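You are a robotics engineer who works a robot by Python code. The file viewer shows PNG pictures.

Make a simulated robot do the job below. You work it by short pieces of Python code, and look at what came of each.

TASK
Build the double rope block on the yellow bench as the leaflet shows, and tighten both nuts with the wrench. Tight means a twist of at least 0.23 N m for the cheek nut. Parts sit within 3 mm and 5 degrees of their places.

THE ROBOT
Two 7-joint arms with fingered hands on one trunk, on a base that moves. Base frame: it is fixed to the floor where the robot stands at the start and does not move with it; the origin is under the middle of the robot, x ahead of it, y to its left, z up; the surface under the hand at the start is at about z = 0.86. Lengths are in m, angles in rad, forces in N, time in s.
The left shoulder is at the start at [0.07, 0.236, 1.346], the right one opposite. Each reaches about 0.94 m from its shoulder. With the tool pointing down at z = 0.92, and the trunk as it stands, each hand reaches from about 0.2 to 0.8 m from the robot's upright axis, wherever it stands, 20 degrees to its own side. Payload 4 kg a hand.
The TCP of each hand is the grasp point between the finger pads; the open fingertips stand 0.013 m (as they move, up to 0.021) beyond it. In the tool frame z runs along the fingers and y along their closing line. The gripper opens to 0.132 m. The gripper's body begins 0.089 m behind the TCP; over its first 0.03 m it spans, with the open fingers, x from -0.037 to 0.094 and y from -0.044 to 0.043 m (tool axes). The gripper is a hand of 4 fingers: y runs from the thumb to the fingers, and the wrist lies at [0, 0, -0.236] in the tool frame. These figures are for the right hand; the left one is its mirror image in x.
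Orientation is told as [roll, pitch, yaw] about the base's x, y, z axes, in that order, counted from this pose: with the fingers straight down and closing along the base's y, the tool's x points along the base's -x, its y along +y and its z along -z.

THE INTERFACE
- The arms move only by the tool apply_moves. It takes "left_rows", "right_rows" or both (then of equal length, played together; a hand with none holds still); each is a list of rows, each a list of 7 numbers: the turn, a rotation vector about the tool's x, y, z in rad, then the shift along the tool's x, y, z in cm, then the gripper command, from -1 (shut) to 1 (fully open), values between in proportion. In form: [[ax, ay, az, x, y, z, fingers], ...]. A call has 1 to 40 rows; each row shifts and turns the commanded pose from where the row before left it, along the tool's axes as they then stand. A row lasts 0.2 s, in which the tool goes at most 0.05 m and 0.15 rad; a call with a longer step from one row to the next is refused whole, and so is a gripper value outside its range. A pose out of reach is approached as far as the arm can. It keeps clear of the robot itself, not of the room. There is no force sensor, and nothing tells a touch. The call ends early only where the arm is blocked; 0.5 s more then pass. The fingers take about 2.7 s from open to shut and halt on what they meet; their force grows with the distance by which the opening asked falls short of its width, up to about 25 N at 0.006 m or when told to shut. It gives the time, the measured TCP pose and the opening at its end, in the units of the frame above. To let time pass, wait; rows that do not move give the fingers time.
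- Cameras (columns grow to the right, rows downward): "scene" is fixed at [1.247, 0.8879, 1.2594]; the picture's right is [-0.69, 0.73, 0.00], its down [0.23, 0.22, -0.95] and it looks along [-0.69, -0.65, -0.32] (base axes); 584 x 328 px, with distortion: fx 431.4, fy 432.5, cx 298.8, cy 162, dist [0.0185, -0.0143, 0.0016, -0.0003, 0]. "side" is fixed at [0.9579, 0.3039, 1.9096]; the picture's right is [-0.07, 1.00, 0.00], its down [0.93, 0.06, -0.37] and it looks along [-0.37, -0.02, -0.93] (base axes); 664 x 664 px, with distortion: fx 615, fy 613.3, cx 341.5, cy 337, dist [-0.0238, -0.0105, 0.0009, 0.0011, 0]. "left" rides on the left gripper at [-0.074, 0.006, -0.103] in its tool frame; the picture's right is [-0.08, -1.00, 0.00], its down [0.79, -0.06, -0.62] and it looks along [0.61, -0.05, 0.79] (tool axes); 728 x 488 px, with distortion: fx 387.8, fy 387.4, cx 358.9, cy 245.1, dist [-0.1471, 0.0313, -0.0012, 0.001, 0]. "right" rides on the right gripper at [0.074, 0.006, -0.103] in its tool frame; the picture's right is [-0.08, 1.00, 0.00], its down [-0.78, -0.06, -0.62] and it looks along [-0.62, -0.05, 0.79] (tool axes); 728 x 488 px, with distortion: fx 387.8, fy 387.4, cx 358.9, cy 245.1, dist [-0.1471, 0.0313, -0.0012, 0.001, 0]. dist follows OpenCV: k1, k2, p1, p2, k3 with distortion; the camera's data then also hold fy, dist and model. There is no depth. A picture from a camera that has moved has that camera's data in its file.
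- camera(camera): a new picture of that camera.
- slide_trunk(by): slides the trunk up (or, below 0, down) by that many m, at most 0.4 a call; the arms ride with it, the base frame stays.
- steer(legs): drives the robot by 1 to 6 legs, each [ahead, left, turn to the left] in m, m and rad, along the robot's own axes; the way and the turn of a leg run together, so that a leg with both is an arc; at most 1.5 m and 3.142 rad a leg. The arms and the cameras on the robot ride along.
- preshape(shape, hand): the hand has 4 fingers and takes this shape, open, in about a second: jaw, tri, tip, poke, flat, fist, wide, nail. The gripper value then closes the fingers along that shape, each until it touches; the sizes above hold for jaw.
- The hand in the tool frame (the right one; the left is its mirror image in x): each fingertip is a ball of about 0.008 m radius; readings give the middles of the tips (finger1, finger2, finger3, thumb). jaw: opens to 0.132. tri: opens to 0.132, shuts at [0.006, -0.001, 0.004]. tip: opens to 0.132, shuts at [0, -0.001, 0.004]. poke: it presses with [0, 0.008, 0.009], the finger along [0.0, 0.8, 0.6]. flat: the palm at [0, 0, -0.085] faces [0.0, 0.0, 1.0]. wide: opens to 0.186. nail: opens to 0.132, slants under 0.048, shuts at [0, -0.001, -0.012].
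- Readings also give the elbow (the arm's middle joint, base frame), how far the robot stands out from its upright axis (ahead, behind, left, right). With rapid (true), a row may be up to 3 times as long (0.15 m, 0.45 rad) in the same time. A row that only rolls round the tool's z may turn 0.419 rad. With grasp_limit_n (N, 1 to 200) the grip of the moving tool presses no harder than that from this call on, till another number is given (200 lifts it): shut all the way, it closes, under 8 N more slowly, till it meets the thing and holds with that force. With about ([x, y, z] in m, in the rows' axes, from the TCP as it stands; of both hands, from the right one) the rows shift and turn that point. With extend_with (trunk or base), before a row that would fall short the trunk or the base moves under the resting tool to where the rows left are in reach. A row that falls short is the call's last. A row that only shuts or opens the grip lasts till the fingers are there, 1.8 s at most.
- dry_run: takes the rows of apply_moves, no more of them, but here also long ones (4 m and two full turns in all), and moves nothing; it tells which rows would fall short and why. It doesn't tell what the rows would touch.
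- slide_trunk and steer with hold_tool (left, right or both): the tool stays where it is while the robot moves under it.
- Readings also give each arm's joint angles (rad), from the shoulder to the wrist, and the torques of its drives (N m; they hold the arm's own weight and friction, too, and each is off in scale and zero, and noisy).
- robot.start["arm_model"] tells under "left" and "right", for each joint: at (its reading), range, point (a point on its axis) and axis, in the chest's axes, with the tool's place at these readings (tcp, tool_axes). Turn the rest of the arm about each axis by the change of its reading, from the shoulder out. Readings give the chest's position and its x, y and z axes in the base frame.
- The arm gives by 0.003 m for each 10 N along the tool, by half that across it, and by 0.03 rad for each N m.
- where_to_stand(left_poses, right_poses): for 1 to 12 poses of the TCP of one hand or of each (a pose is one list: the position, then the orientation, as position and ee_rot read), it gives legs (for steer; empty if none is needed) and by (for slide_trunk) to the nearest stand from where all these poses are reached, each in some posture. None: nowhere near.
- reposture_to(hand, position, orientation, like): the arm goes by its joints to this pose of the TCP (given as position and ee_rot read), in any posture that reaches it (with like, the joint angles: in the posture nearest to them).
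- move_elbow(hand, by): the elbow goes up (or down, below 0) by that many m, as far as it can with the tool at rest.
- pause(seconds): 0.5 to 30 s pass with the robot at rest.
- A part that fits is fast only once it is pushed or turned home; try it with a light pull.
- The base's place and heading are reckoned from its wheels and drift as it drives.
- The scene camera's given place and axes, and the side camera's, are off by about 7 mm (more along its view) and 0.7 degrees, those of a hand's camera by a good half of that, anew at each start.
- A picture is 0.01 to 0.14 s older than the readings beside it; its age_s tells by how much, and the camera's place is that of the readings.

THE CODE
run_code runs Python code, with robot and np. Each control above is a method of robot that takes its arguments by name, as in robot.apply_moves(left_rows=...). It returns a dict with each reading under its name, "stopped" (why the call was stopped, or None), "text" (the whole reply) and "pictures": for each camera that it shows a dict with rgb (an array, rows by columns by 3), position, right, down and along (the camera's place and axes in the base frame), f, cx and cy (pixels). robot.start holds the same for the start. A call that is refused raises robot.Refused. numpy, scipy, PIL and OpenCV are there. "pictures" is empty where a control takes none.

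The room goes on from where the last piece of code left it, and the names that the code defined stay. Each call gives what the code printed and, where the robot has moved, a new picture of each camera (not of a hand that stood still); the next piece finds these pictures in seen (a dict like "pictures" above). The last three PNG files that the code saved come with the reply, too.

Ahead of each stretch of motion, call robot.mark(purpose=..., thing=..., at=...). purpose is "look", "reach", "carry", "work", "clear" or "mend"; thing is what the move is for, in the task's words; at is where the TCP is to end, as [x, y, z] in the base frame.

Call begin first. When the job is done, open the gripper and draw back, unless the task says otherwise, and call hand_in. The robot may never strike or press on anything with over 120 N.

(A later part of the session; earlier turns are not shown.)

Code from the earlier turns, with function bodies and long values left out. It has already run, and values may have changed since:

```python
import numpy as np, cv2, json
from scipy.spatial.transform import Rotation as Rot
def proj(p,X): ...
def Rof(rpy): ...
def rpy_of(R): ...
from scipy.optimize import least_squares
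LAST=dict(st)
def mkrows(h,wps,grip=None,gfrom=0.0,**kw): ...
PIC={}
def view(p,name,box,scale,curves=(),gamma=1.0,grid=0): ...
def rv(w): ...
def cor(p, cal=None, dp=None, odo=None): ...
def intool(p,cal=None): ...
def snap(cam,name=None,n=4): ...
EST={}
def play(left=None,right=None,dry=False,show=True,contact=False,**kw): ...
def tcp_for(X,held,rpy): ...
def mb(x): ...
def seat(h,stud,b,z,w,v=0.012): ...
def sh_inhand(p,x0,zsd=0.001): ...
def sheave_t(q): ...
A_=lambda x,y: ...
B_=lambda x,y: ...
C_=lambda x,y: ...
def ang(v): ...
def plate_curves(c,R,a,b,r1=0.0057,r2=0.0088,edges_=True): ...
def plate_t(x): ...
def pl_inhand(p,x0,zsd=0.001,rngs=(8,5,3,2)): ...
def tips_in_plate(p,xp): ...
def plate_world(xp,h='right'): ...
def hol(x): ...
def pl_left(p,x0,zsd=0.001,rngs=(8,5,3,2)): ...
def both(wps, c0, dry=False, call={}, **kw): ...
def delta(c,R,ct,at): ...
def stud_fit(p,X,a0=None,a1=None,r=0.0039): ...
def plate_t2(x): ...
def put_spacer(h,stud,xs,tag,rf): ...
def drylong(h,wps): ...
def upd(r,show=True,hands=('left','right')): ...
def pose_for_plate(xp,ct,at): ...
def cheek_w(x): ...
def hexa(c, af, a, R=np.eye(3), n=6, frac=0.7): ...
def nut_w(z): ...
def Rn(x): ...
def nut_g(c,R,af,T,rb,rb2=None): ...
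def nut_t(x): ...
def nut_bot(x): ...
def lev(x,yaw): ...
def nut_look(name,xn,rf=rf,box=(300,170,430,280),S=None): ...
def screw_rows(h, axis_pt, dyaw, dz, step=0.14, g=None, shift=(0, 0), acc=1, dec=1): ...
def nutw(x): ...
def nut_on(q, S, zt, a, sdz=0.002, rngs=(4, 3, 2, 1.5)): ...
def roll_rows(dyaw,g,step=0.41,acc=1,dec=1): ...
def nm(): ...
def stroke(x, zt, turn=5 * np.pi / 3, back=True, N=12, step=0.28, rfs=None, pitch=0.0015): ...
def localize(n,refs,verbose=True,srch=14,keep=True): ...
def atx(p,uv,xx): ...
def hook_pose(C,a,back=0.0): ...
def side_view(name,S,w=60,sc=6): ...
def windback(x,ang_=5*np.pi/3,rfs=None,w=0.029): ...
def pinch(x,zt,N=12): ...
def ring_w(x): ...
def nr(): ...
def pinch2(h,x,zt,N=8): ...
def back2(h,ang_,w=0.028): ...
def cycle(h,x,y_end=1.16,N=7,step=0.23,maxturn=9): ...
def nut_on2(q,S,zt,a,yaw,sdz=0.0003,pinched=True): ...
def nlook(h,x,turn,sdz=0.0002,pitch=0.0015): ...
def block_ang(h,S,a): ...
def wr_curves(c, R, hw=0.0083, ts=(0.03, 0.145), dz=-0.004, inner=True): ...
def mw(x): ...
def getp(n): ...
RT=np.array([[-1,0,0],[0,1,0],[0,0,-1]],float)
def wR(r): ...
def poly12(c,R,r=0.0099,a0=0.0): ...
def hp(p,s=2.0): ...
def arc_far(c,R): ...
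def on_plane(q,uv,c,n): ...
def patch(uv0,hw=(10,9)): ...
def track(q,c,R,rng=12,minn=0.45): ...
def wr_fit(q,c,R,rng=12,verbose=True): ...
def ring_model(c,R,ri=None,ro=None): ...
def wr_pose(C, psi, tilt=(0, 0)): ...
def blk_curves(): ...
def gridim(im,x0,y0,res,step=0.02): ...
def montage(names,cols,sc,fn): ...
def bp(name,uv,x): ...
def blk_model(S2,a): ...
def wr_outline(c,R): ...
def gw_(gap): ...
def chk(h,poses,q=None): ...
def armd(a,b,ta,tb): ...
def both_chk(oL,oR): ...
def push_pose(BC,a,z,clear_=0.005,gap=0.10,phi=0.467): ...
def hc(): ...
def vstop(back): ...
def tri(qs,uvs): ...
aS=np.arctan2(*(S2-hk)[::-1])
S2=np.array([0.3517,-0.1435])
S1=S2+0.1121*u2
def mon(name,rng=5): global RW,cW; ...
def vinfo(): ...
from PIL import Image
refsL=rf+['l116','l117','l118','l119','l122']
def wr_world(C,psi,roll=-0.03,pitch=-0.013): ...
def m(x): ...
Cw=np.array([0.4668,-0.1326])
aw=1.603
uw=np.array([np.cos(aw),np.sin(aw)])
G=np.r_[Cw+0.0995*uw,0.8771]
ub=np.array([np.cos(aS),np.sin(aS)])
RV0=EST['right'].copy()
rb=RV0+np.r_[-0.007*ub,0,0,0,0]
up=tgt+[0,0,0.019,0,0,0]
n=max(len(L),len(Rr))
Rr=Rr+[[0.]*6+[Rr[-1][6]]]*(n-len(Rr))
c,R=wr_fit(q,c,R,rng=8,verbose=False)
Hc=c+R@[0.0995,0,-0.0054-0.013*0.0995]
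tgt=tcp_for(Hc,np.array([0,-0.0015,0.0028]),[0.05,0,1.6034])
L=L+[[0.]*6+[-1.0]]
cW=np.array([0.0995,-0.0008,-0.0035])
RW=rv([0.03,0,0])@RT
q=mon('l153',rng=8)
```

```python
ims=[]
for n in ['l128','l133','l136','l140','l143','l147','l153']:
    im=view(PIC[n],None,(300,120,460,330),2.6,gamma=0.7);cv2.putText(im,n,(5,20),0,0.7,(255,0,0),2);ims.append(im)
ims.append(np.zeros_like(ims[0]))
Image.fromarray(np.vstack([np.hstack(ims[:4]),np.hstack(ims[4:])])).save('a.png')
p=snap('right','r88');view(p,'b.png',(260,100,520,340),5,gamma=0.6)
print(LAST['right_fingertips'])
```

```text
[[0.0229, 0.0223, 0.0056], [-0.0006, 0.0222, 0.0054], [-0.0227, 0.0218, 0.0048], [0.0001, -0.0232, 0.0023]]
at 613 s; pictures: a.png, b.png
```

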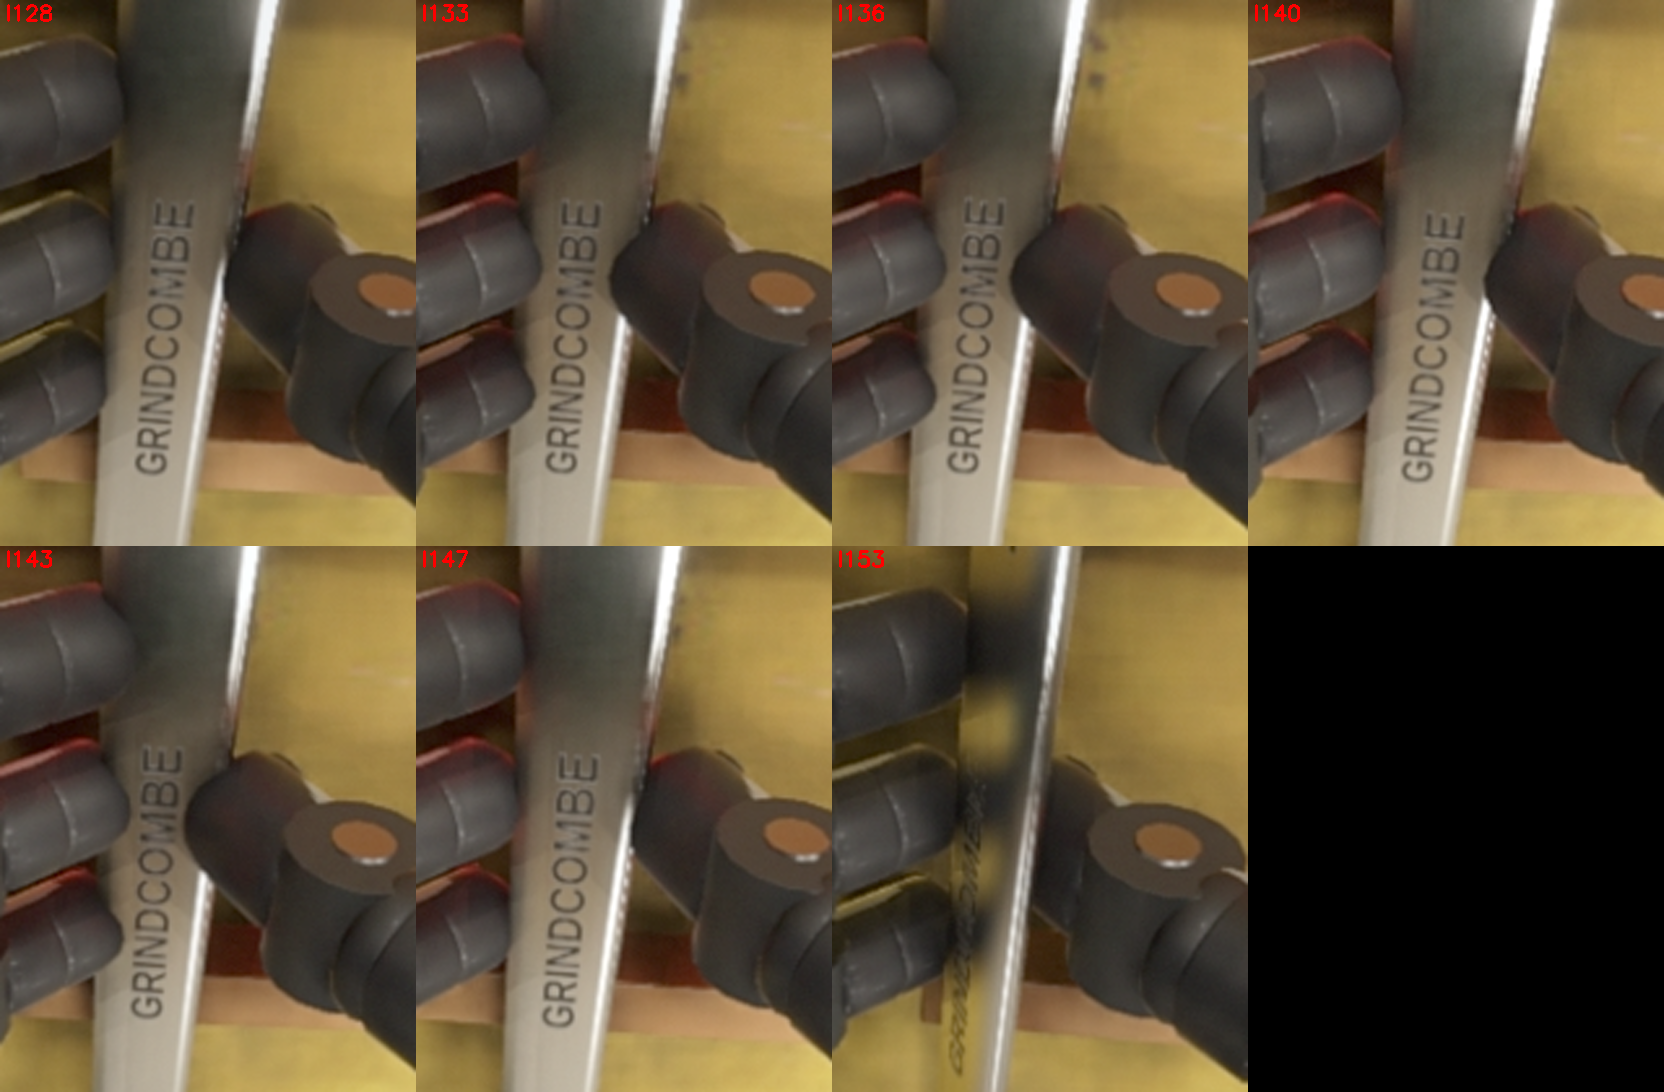

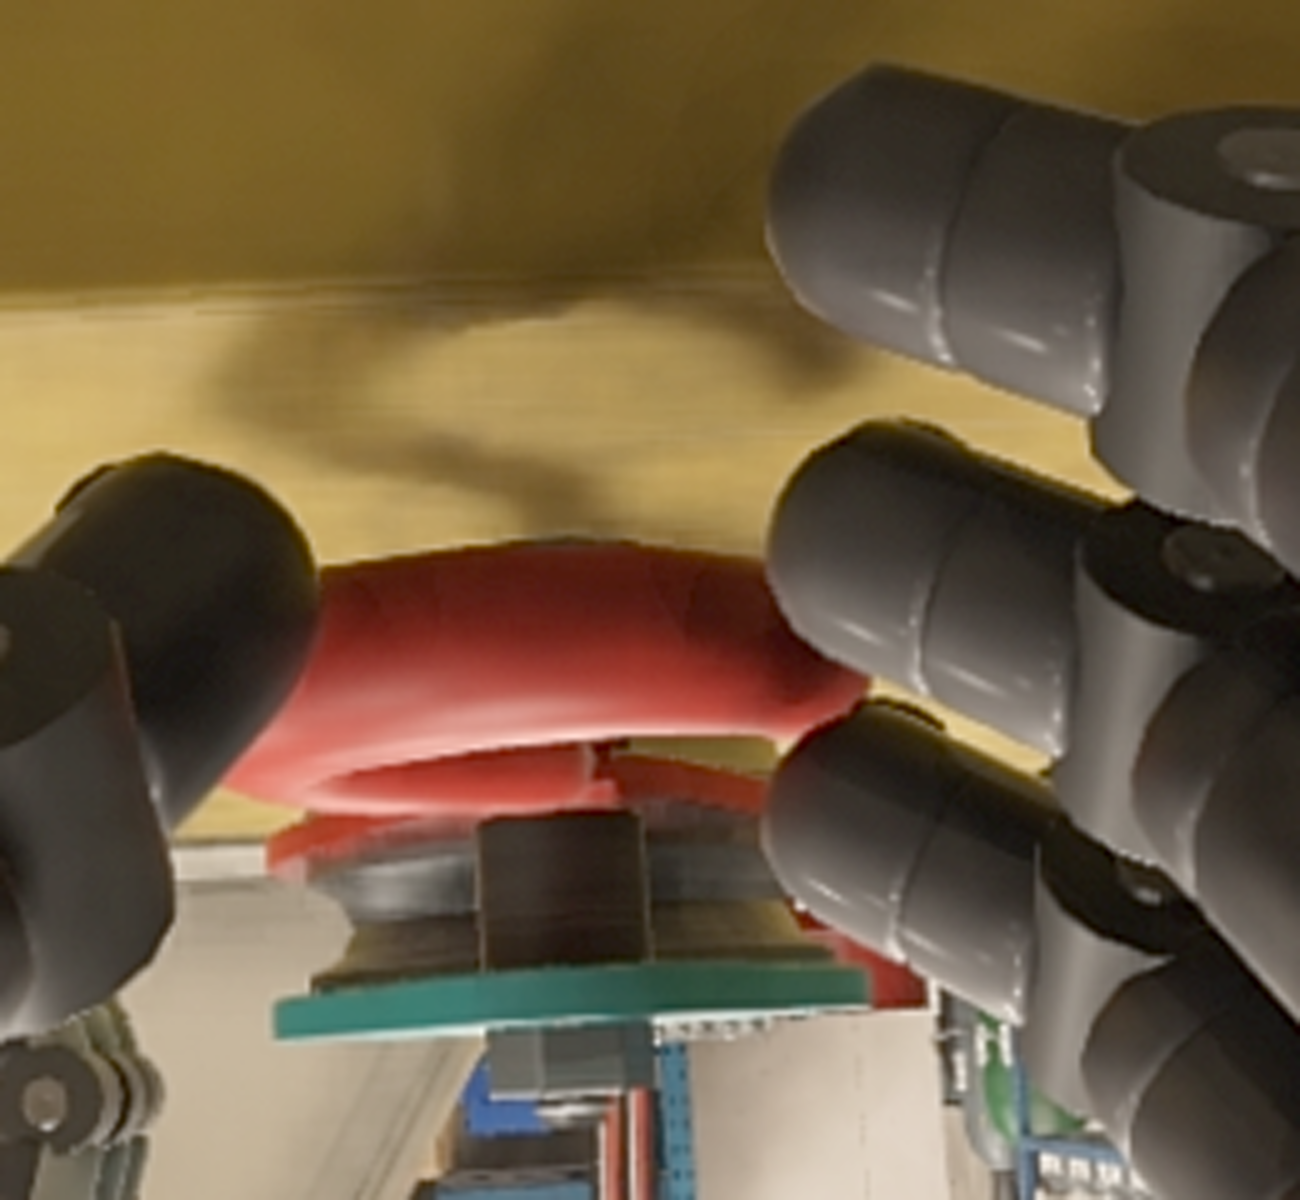

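```python
def tips(h='left'):
    t=np.array(LAST[h+'_fingertips']);print('t',LAST['t'],h,'gap',LAST[h+'_finger_gap'],(t[:,1:]*1000).round(1).tolist(),'d2',(np.linalg.norm(t[1]-t[3])*1000).round(1),'tq',LAST[h+'_joint torques'])
tips()
upd(robot.pause(seconds=1.5),show=False);tips();tips('right')
q=snap('left','l154',n=1);view(q,'a.png',(250,0,480,440),2.5)
```

```text
t 613.5 left gap 0.0111 [[10.4, 4.3], [9.2, 3.9], [9.0, 4.8], [-8.2, -0.6]] d2 18.0 tq [18.98, 0.13, 9.23, 1.21, 0.12, 0.01, -0.06]
t 615.0 left gap 0.0 [[6.2, 4.2], [6.2, 5.4], [4.4, 3.7], [-6.4, 2.2]] d2 13.0 tq [19.23, -0.28, 9.09, 0.98, 0.04, 0.07, -0.09]
t 615.0 right gap 0.0295 [[22.3, 5.6], [22.2, 5.4], [21.8, 4.8], [-23.2, 2.3]] d2 45.5 tq [19.97, 1.75, 5.12, -0.05, 0.17, 0.69, -0.17]
at 615 s; pictures: scene, left, side, a.png
```

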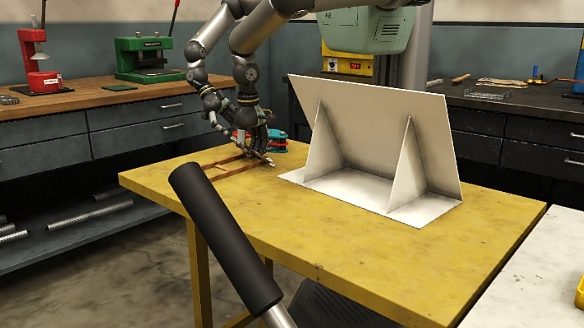

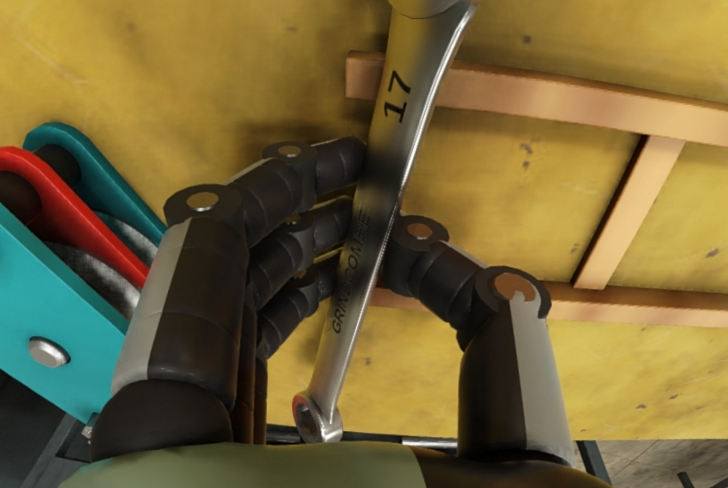

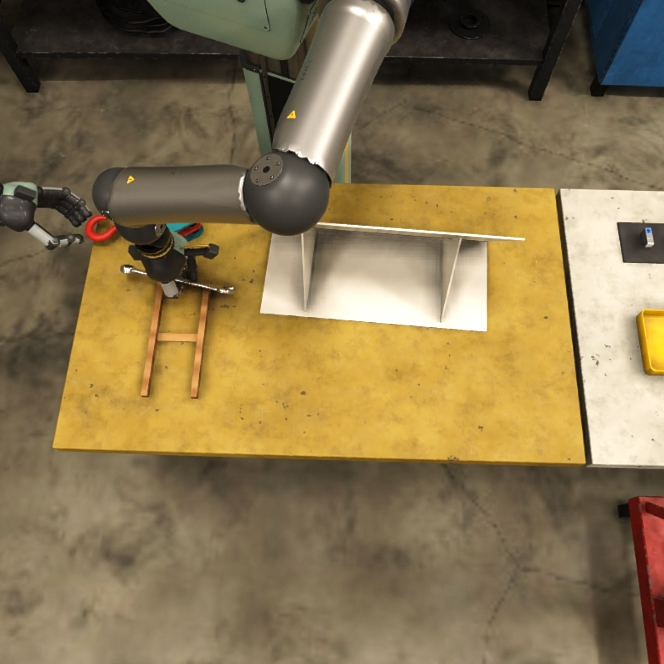

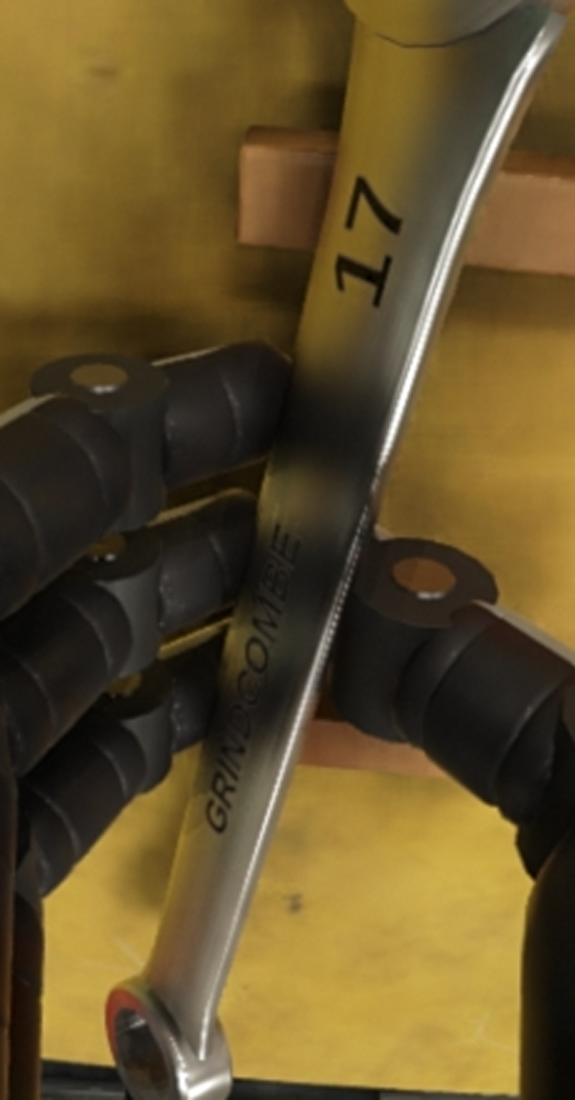

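```python
q=snap('left','l155',n=4);qi=intool(q)
def P(x): 
    R=rv([0,0,x[5]])@rv([0,x[4],0])@rv([x[3],0,0])@RT;return np.array(x[:3])-R@[0.0985,0,-0.0037],R
uv={0.145:(250+372/2.5,242/2.5),0.0:(250+145/2.5,1040/2.5),0.0644:(250+220/2.5,800/2.5),0.106:(250+282/2.5,550/2.5)}
def f(x):
    c,R=P(x);return np.concatenate([proj(qi,c+R@[t,0,-0.0037 if t>0 else 0])-np.array(u) for t,u in uv.items()]+[[(x[3]-0.8)*20]])
s=least_squares(f,[0,0,-0.012,0.8,0,0]);print(s.x.round(4),s.fun.round(1))
c,R=P(s.x);c,R=wr_fit(qi,c,R,rng=6)
view(qi,'a.png',(250,0,480,460),2.5,wr_outline(c,R))
localize('l155',refsL,keep=False)
e=EST['left'];Rt=Rof(e[3:]);print(e)
for t in(0,0.06,0.0985,0.145,0.2): print(t,(e[:3]+Rt@(c+R@[t,0,-0.0054])).round(4))
print(Rot.from_matrix(Rt@R).as_euler('xyz'))
```

```text
[-0.0037  0.0005 -0.0149  0.7988  0.0625  0.1425] [-0.9 -0.8 -0.9  0.7  0.5 -2.3  1.2  2.4 -0. ]
ring top [ 0.094   0.0177 -0.0246] rot [0.679 0.137 0.118] +- [0.0002 0.0001 0.0003 0.0155 0.004  0.0017] ncc [0.67, 0.56, 0.57, 0.46, 0.69] res 0.55
l155 dp [-0.  -0.1 -0.5 -0.5  1.8 -1.3] +- [0.  0.  0.1 0.2 0.2 0.2] res 0.42 TCP [ 0.4622 -0.0348  0.8783  0.0502 -0.0035  1.6041]
[ 0.4622 -0.0348  0.8783  0.0502 -0.0035  1.6041]
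0 [ 0.452  -0.1301  0.8991]
0.06 [ 0.459  -0.0708  0.8936]
0.0985 [ 0.4635 -0.0327  0.8901]
0.145 [0.4689 0.0133 0.8859]
0.2 [0.4752 0.0677 0.8808]
[-0.6375  0.0912  1.4541]
at 615 s; pictures: a.png
```

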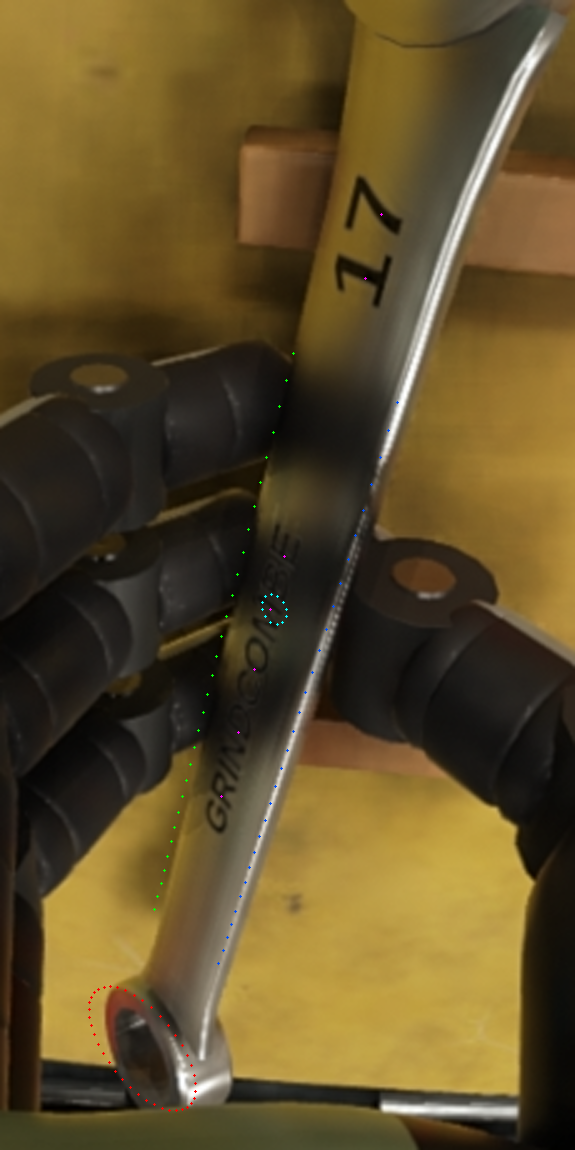

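```python
e=EST['left'].copy()
t1=np.array([0.494,-0.032,0.8765,0.05,0,1.66])
L=mkrows('left',[e+[0.012,0.002,0.002,0,0,0.02],t1+[-0.004,0,0.003,0,0,0],t1],v=0.008,acc=2,dec=2,rnd=0.006)
L=L+[[0.]*6+[gw_(g)] for g in(0.005,0.010,0.015,0.020,0.025,0.032)]
rb=EST['right']+np.r_[-0.010*ub,0.008,0,0,0]
Rr=mkrows('right',[rb],v=0.006,acc=1,dec=1)
Rr=Rr+[[0.]*6+[Rr[-1][6]]]*(len(L)-len(Rr))
robot.mark(purpose='mend',thing='wrench',at=[float(x) for x in t1[:3]])
r=play(left=L,right=Rr);tips()
q=snap('left','l156');localize('l156',refsL,keep=False);q=cor(PIC['l156'])
view(q,'a.png',(0,0,728,488),2)
```

```text
left [0.4956, -0.034, 0.877] [0.054, 0.0, 1.659] gap 0.0312 q [1.51, 0.201, -1.981, 1.649, -1.136, -0.044, 0.291] clr 0.081
right [0.3637, -0.2617, 0.8973] [0.005, -0.748, 1.687] gap 0.0295 q [1.443, 1.038, -2.039, 1.662, -0.876, 0.621, -1.386] clr 0.341
t 619.0 chest z 1.3432
 read-plan [ 2.5 -0.8  0.5  4.   0.   1.6]
 read-plan [-0.5 -0.6 -0.2 -0.1  0.9 -1.3]
t 619.0 left gap 0.0312 [[24.1, 4.3], [24.2, 4.7], [24.9, 5.9], [-25.3, 3.7]] d2 49.5 tq [19.36, 0.44, 8.72, 0.77, 0.06, 0.05, -0.08]
l156 dp [-0.7  0.5 -0.3 -0.   1.4 -1. ] +- [0.1 0.  0.1 0.2 0.2 0.2] res 0.46 TCP [ 0.495  -0.0322  0.8778  0.056   0.      1.6593]
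at 619 s; pictures: scene, right, left, side, a.png
```

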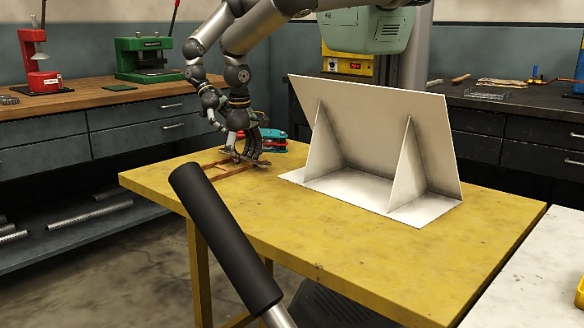

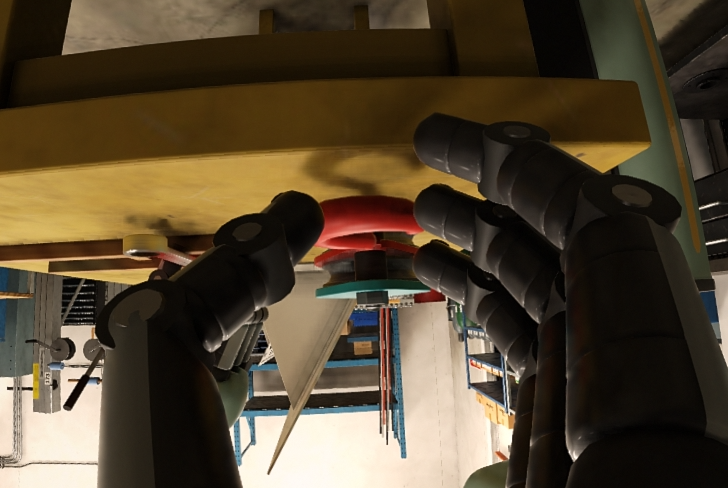

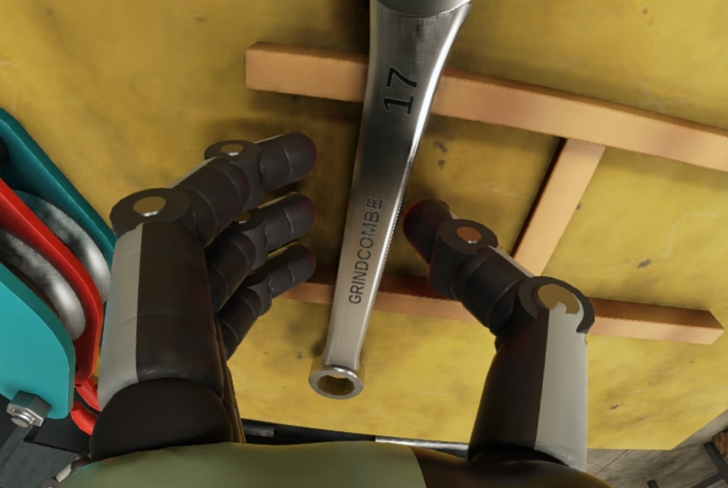

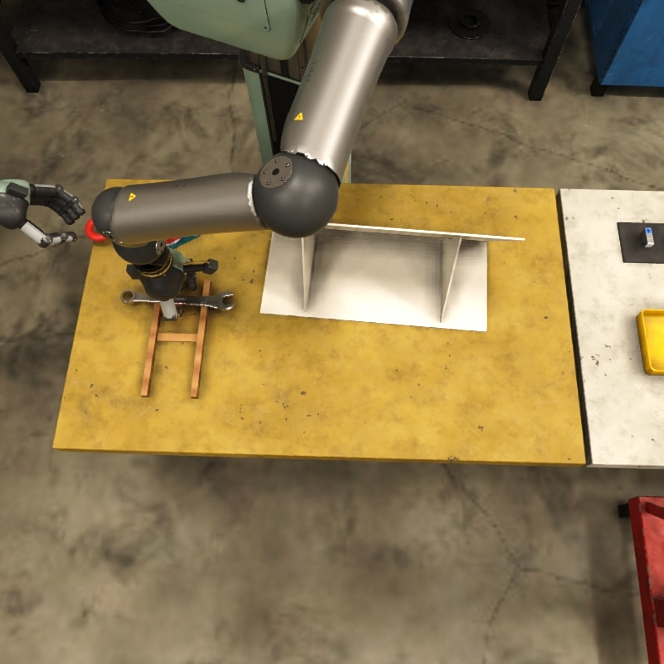

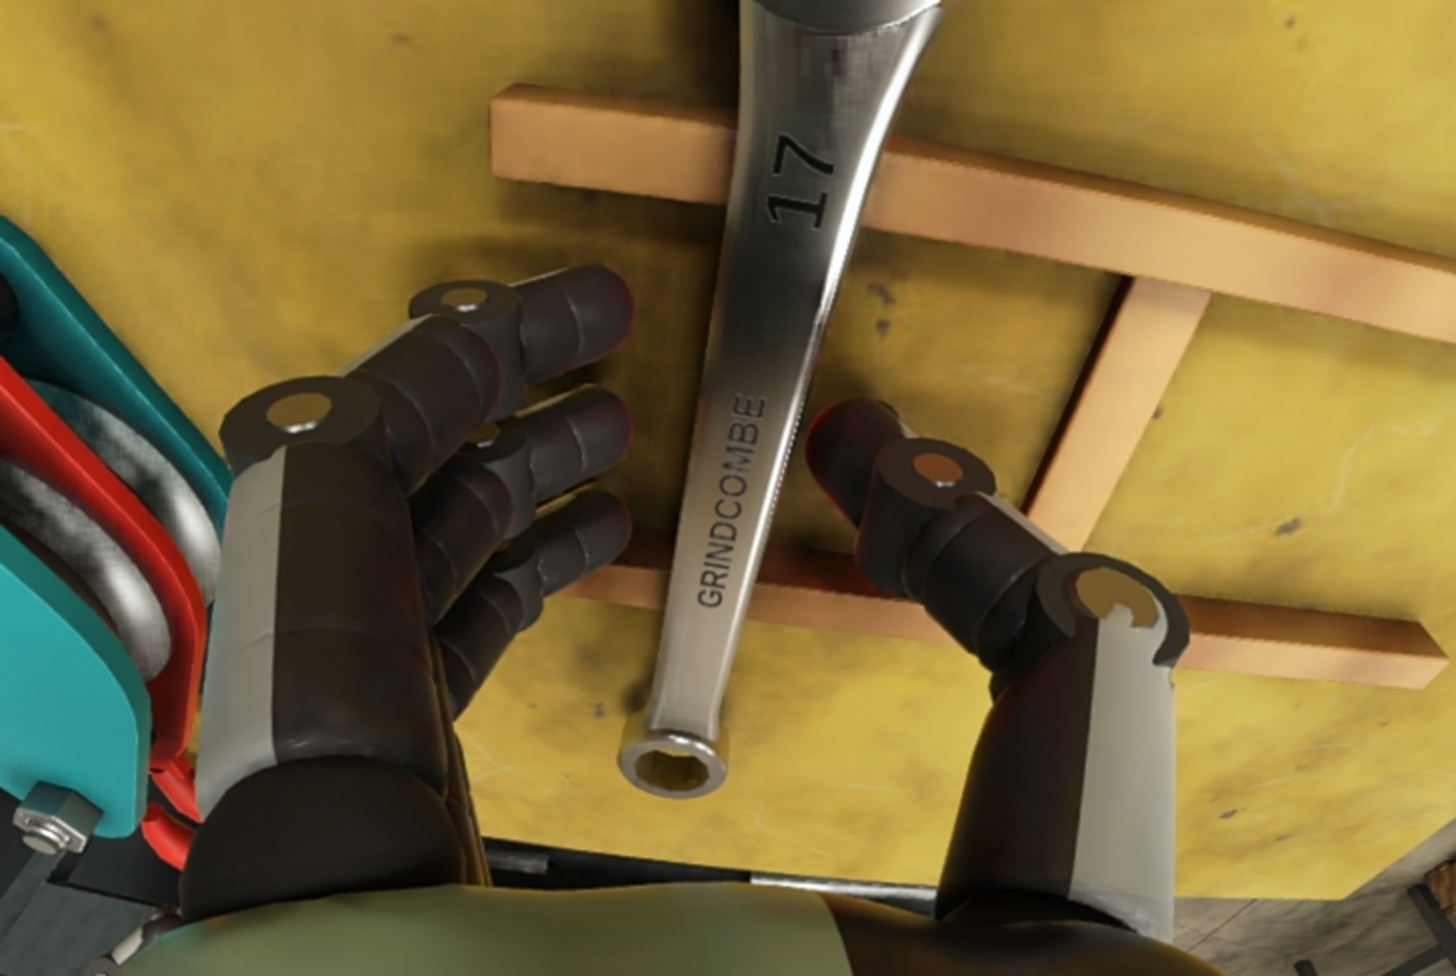

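```python
c,R=wr_world([0.4975,-0.1315,0.8820],1.575)
c,R=wr_fit(q,c,R,rng=14,verbose=True);eu=Rot.from_matrix(R).as_euler('xyz');print(c,eu)
view(q,'a.png',(200,0,528,420),2.5,wr_outline(c,R))
Hc=c+R@[0.0990,0,-0.0054-0.013*0.099];print(Hc)
tgt=tcp_for(Hc,np.array([0,-0.0015,0.0036]),[0.02,0,eu[2]]);print(tgt,EST['left'])
```

```text
ring top [ 0.4991 -0.1283  0.882 ] rot [-2.203  2.195 -0.02 ] +- [0.0001 0.0001 0.0003 0.002  0.009  0.0007] ncc [0.94, 0.94, 0.84, 0.92, 0.9, 0.91, 0.96] res 0.27
[ 0.4991 -0.1283  0.882 ] [-0.0318 -0.0133  1.5748]
[ 0.4989 -0.0292  0.8766]
[ 0.4975 -0.0292  0.8802  0.02    0.      1.5748] [ 0.495  -0.0322  0.8778  0.056   0.      1.6593]
at 619 s; pictures: a.png
```

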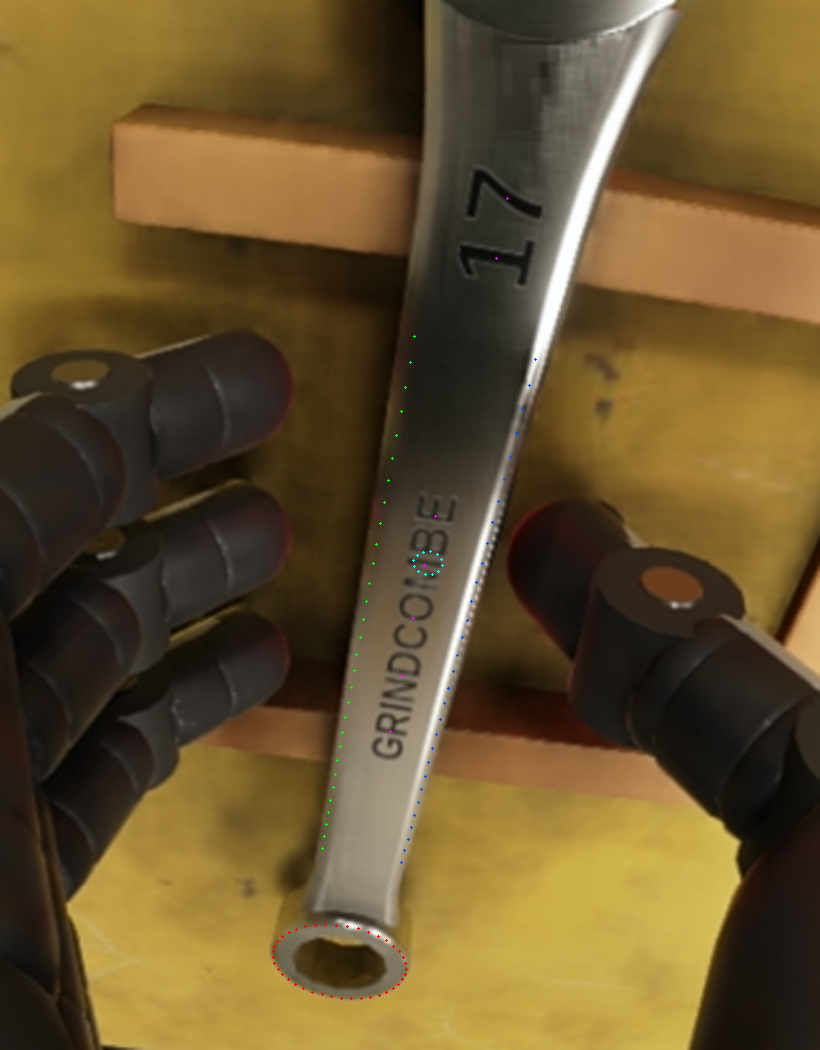

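```python
robot.mark(purpose='reach',thing='wrench',at=[float(x) for x in tgt[:3]])
L=mkrows('left',[tgt],v=0.004,w=0.05,acc=1,dec=1)
L=L+[[0.]*6+[L[-1][6]]]+[[0.]*6+[gw_(0.012)]]
r=play(left=L,grasp_limit_n=12);tips()
cW=np.array([0.099,-0.0008,-0.003]);RW=rv([0.05,0,0])@RT
q=mon('l157',rng=8)
view(intool(q),'a.png',(200,0,528,420),2.5,wr_outline(cW,RW))
```

```text
left [0.496, -0.0294, 0.8798] [0.016, -0.003, 1.575] gap 0.0178 q [1.525, 0.192, -2.0, 1.674, -1.138, -0.075, 0.239] clr 0.082
t 621.2 chest z 1.3432
 read-plan [-0.6  1.  -0.4 -4.  -3.   2.8]
t 621.2 left gap 0.0178 [[15.5, 5.3], [15.5, 4.9], [16.1, 3.8], [-15.8, 2.3]] d2 31.4 tq [19.68, 0.07, 9.2, 0.86, 0.06, 0.0, -0.06]
t 621.2 gap 0.0178 [[-0.0227, 0.0155, 0.0053], [0.0, 0.0155, 0.0049], [0.0235, 0.0161, 0.0038], [-0.0005, -0.0158, 0.0023]]
ring top [ 0.099   0.0021 -0.0036] rot [ 0.072 -0.008  0.014] +- [0.0002 0.     0.0003 0.0093 0.0021 0.0007] ncc [0.91, 0.9, 0.81, 0.87, 0.87, 0.88, 0.96] res 0.14
handle centre in tool [array([0.0239, 0.0007, 0.0021]), array([0.0009, 0.0004, 0.0022]), array([-0.0221,  0.    ,  0.0023])]
at 621 s; pictures: scene, left, side, a.png
```

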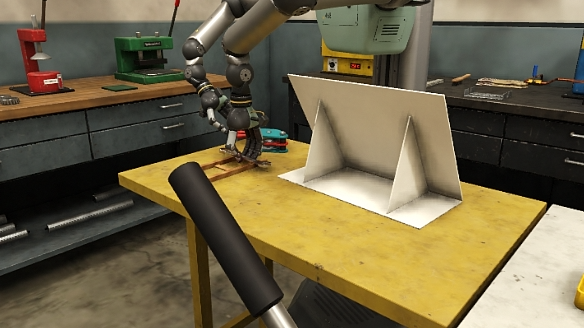

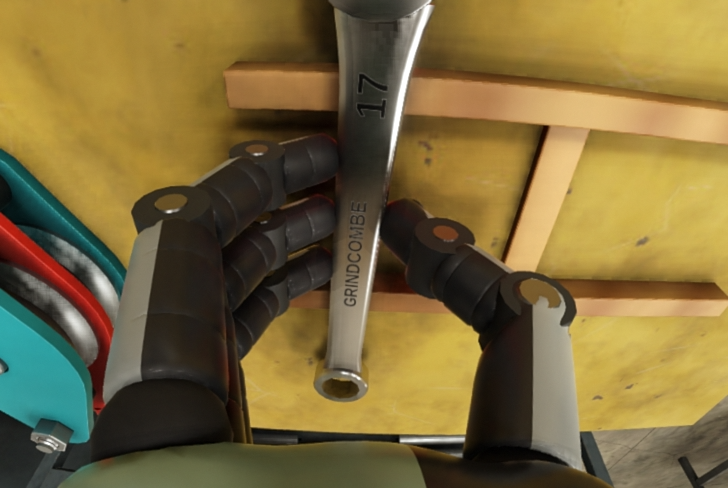

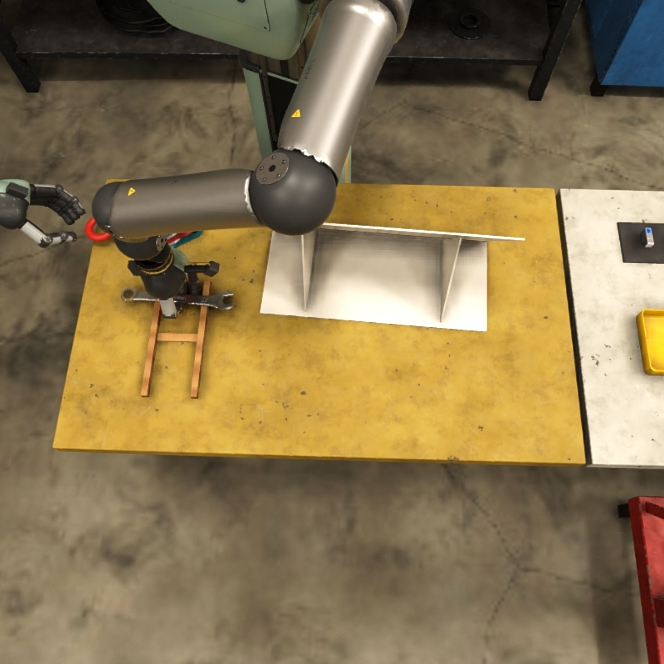

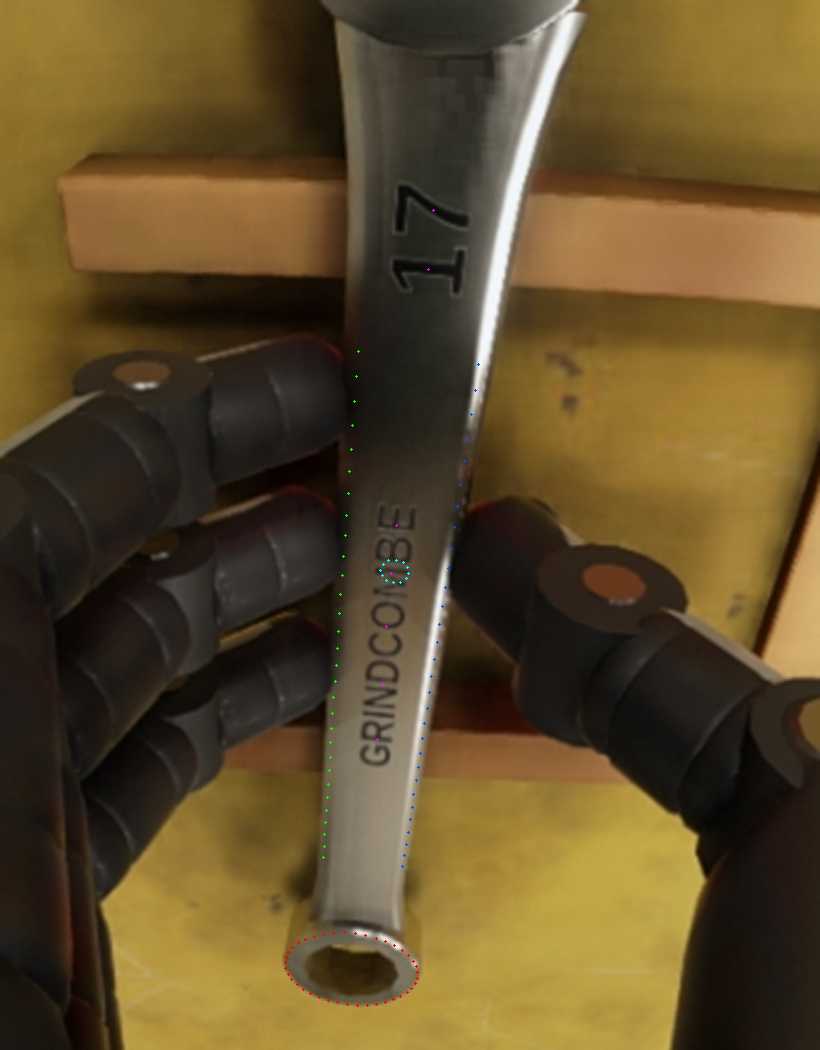

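```python
def rect(q,c,R,half=0.017,res=0.00005):
    s=np.arange(-half,half,res);X,Y=np.meshgrid(s,-s);P_=c+np.c_[X.ravel(),Y.ravel(),0*X.ravel()]@R.T
    uv=proj(q,P_).astype(np.float32);return cv2.remap(q['rgb'],uv[:,0].reshape(X.shape),uv[:,1].reshape(X.shape),cv2.INTER_CUBIC)
q4=snap('left','l158',n=8);qi=intool(q4);cW,RW=wr_fit(qi,cW,RW,rng=3)
ims=[rect(qi,cW,RW),rect(q if False else cor(PIC['l156']),c,R)]
for im in ims:
    for k in range(12):
        a=k*np.pi/6;cv2.circle(im,(int(340+0.0101/0.00005*np.cos(a)),int(340-0.0101/0.00005*np.sin(a))),3,(255,0,0),-1)
Image.fromarray(np.hstack(ims)).save('a.png')
localize('l158',refsL,keep=False)
qq=cor(PIC['l158'])
x,cv_=nut_on2(qq,S2,0.9213,0.474-0.12,0,pinched=False)
view(qq,'b.png',(20,410,80,470),14,cv_)
qq2=cor(PIC['l152']);x1,cv1=nut_on2(qq2,S1,0.9213,0.53-0.12,0,pinched=False)
view(qq2,'c.png',(0,180,70,260),10,cv1)
```

```text
ring top [ 0.099   0.0021 -0.0036] rot [ 0.072 -0.008  0.014] +- [0.0002 0.     0.0003 0.0095 0.0021 0.0007] ncc [0.91, 0.9, 0.81, 0.87, 0.87, 0.88, 0.96] res 0.12
l158 dp [ 0.3 -0.9 -1.4  0.7  1.7 -1. ] +- [0.1 0.  0.  0.2 0.1 0.2] res 0.45 TCP [ 0.4971 -0.0292  0.879   0.018  -0.0038  1.5754]
nut [ 0.3515 -0.1436  0.9209  0.5218] score 30
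nut [ 0.3393 -0.0312  0.9212  0.5313] score 18
at 621 s; pictures: a.png, b.png, c.png
```

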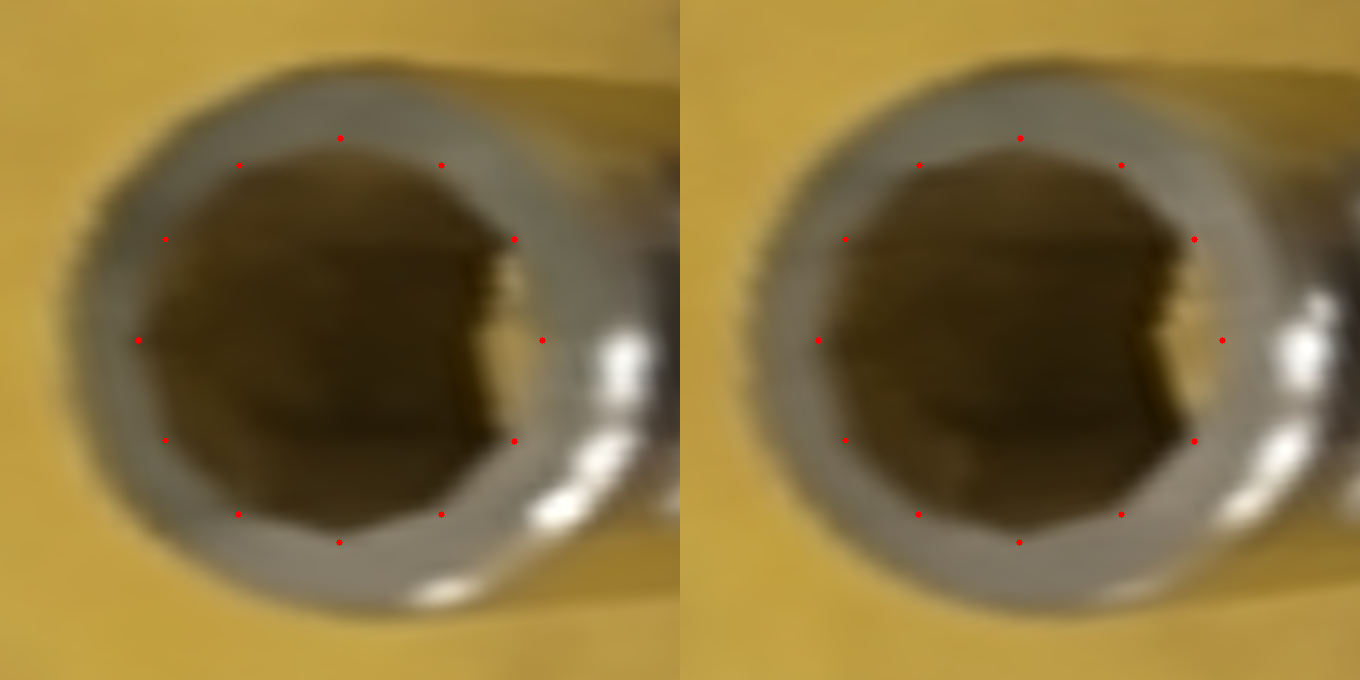

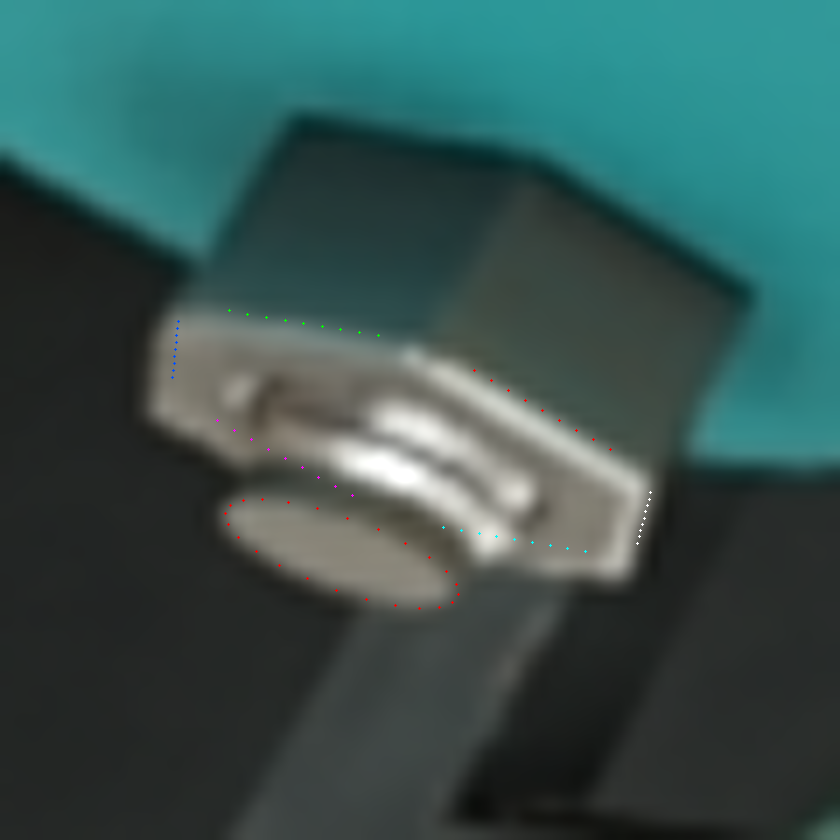

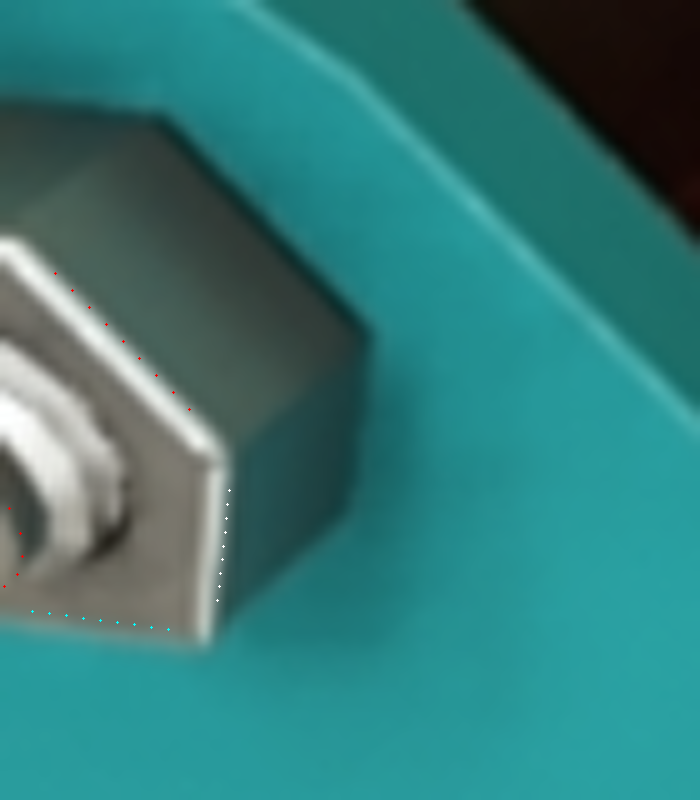

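```python
def polar(q,c,R):
    th=np.radians(np.arange(60,301,2.5));rs=np.arange(0.0075,0.0118,0.00002);out=[]
    g=q['rgb'][...,2].astype(np.float32)
    for a in th:
        uv=proj(q,c+np.c_[rs*np.cos(a),rs*np.sin(a),0*rs]@R.T).astype(np.float32)
        v=cv2.remap(g,uv[:,0][None],uv[:,1][None],cv2.INTER_CUBIC)[0]
        lo,hi=v[:25].mean(),v[-40:].mean();out.append(rs[np.argmax(v>(lo+hi)/2)])
    out=np.array(out);A=np.c_[np.ones_like(th),np.cos(th),np.sin(th),np.cos(2*th),np.sin(2*th),np.cos(12*th),np.sin(12*th),np.cos(6*th),np.sin(6*th)]
    k=np.linalg.lstsq(A,out,rcond=None)[0];print((k*1000).round(3));return th,out
th,o1=polar(qi,cW,RW);th,o2=polar(cor(PIC['l156']),c,R)
print((o1*1000).round(1))
import os
print(sorted([f for f in os.listdir('.') if f.endswith('.png')])[:80])
view(PIC['l1'],'a.png',(0,0,728,488),2);view(PIC['l0'],'b.png',(0,0,728,488),2)
```

```text
[ 9.441 -0.328 -0.034 -0.09   0.017  0.109 -0.013  0.081  0.025]
[ 9.455 -0.286 -0.054 -0.043 -0.     0.13   0.043  0.033  0.007]
[ 9.5  9.5  9.4  9.4  9.4  9.3  9.3  9.4  9.4  9.4  9.5  9.5  9.5  9.5  9.5  9.5  9.5  9.5  9.4  9.4  9.4  9.5  9.6  9.7  9.8  9.8  9.9  9.7  9.7  9.7  9.7
  9.7  9.8  9.7  9.6  9.6  9.5  9.2  9.2  9.4  9.5  9.5  9.5  9.6  9.7  9.8  9.8  9.9 10.  10.   9.8  9.6  9.6  9.6  9.6  9.5  9.6  9.6  9.7  9.8  9.9  9.8
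  9.8  9.7  9.7  9.6  9.6  9.6  9.6  9.7  9.9  9.9  9.9  9.8  9.7  9.6  9.6  9.5  9.5  9.5  9.5  9.5  9.6  9.6  9.7  9.6  9.6  9.5  9.4  9.4  9.4  9.3  9.4
  9.4  9.5  9.6  9.6]
['a.png', 'b.png', 'c.png']
at 621 s; pictures: a.png, b.png
```

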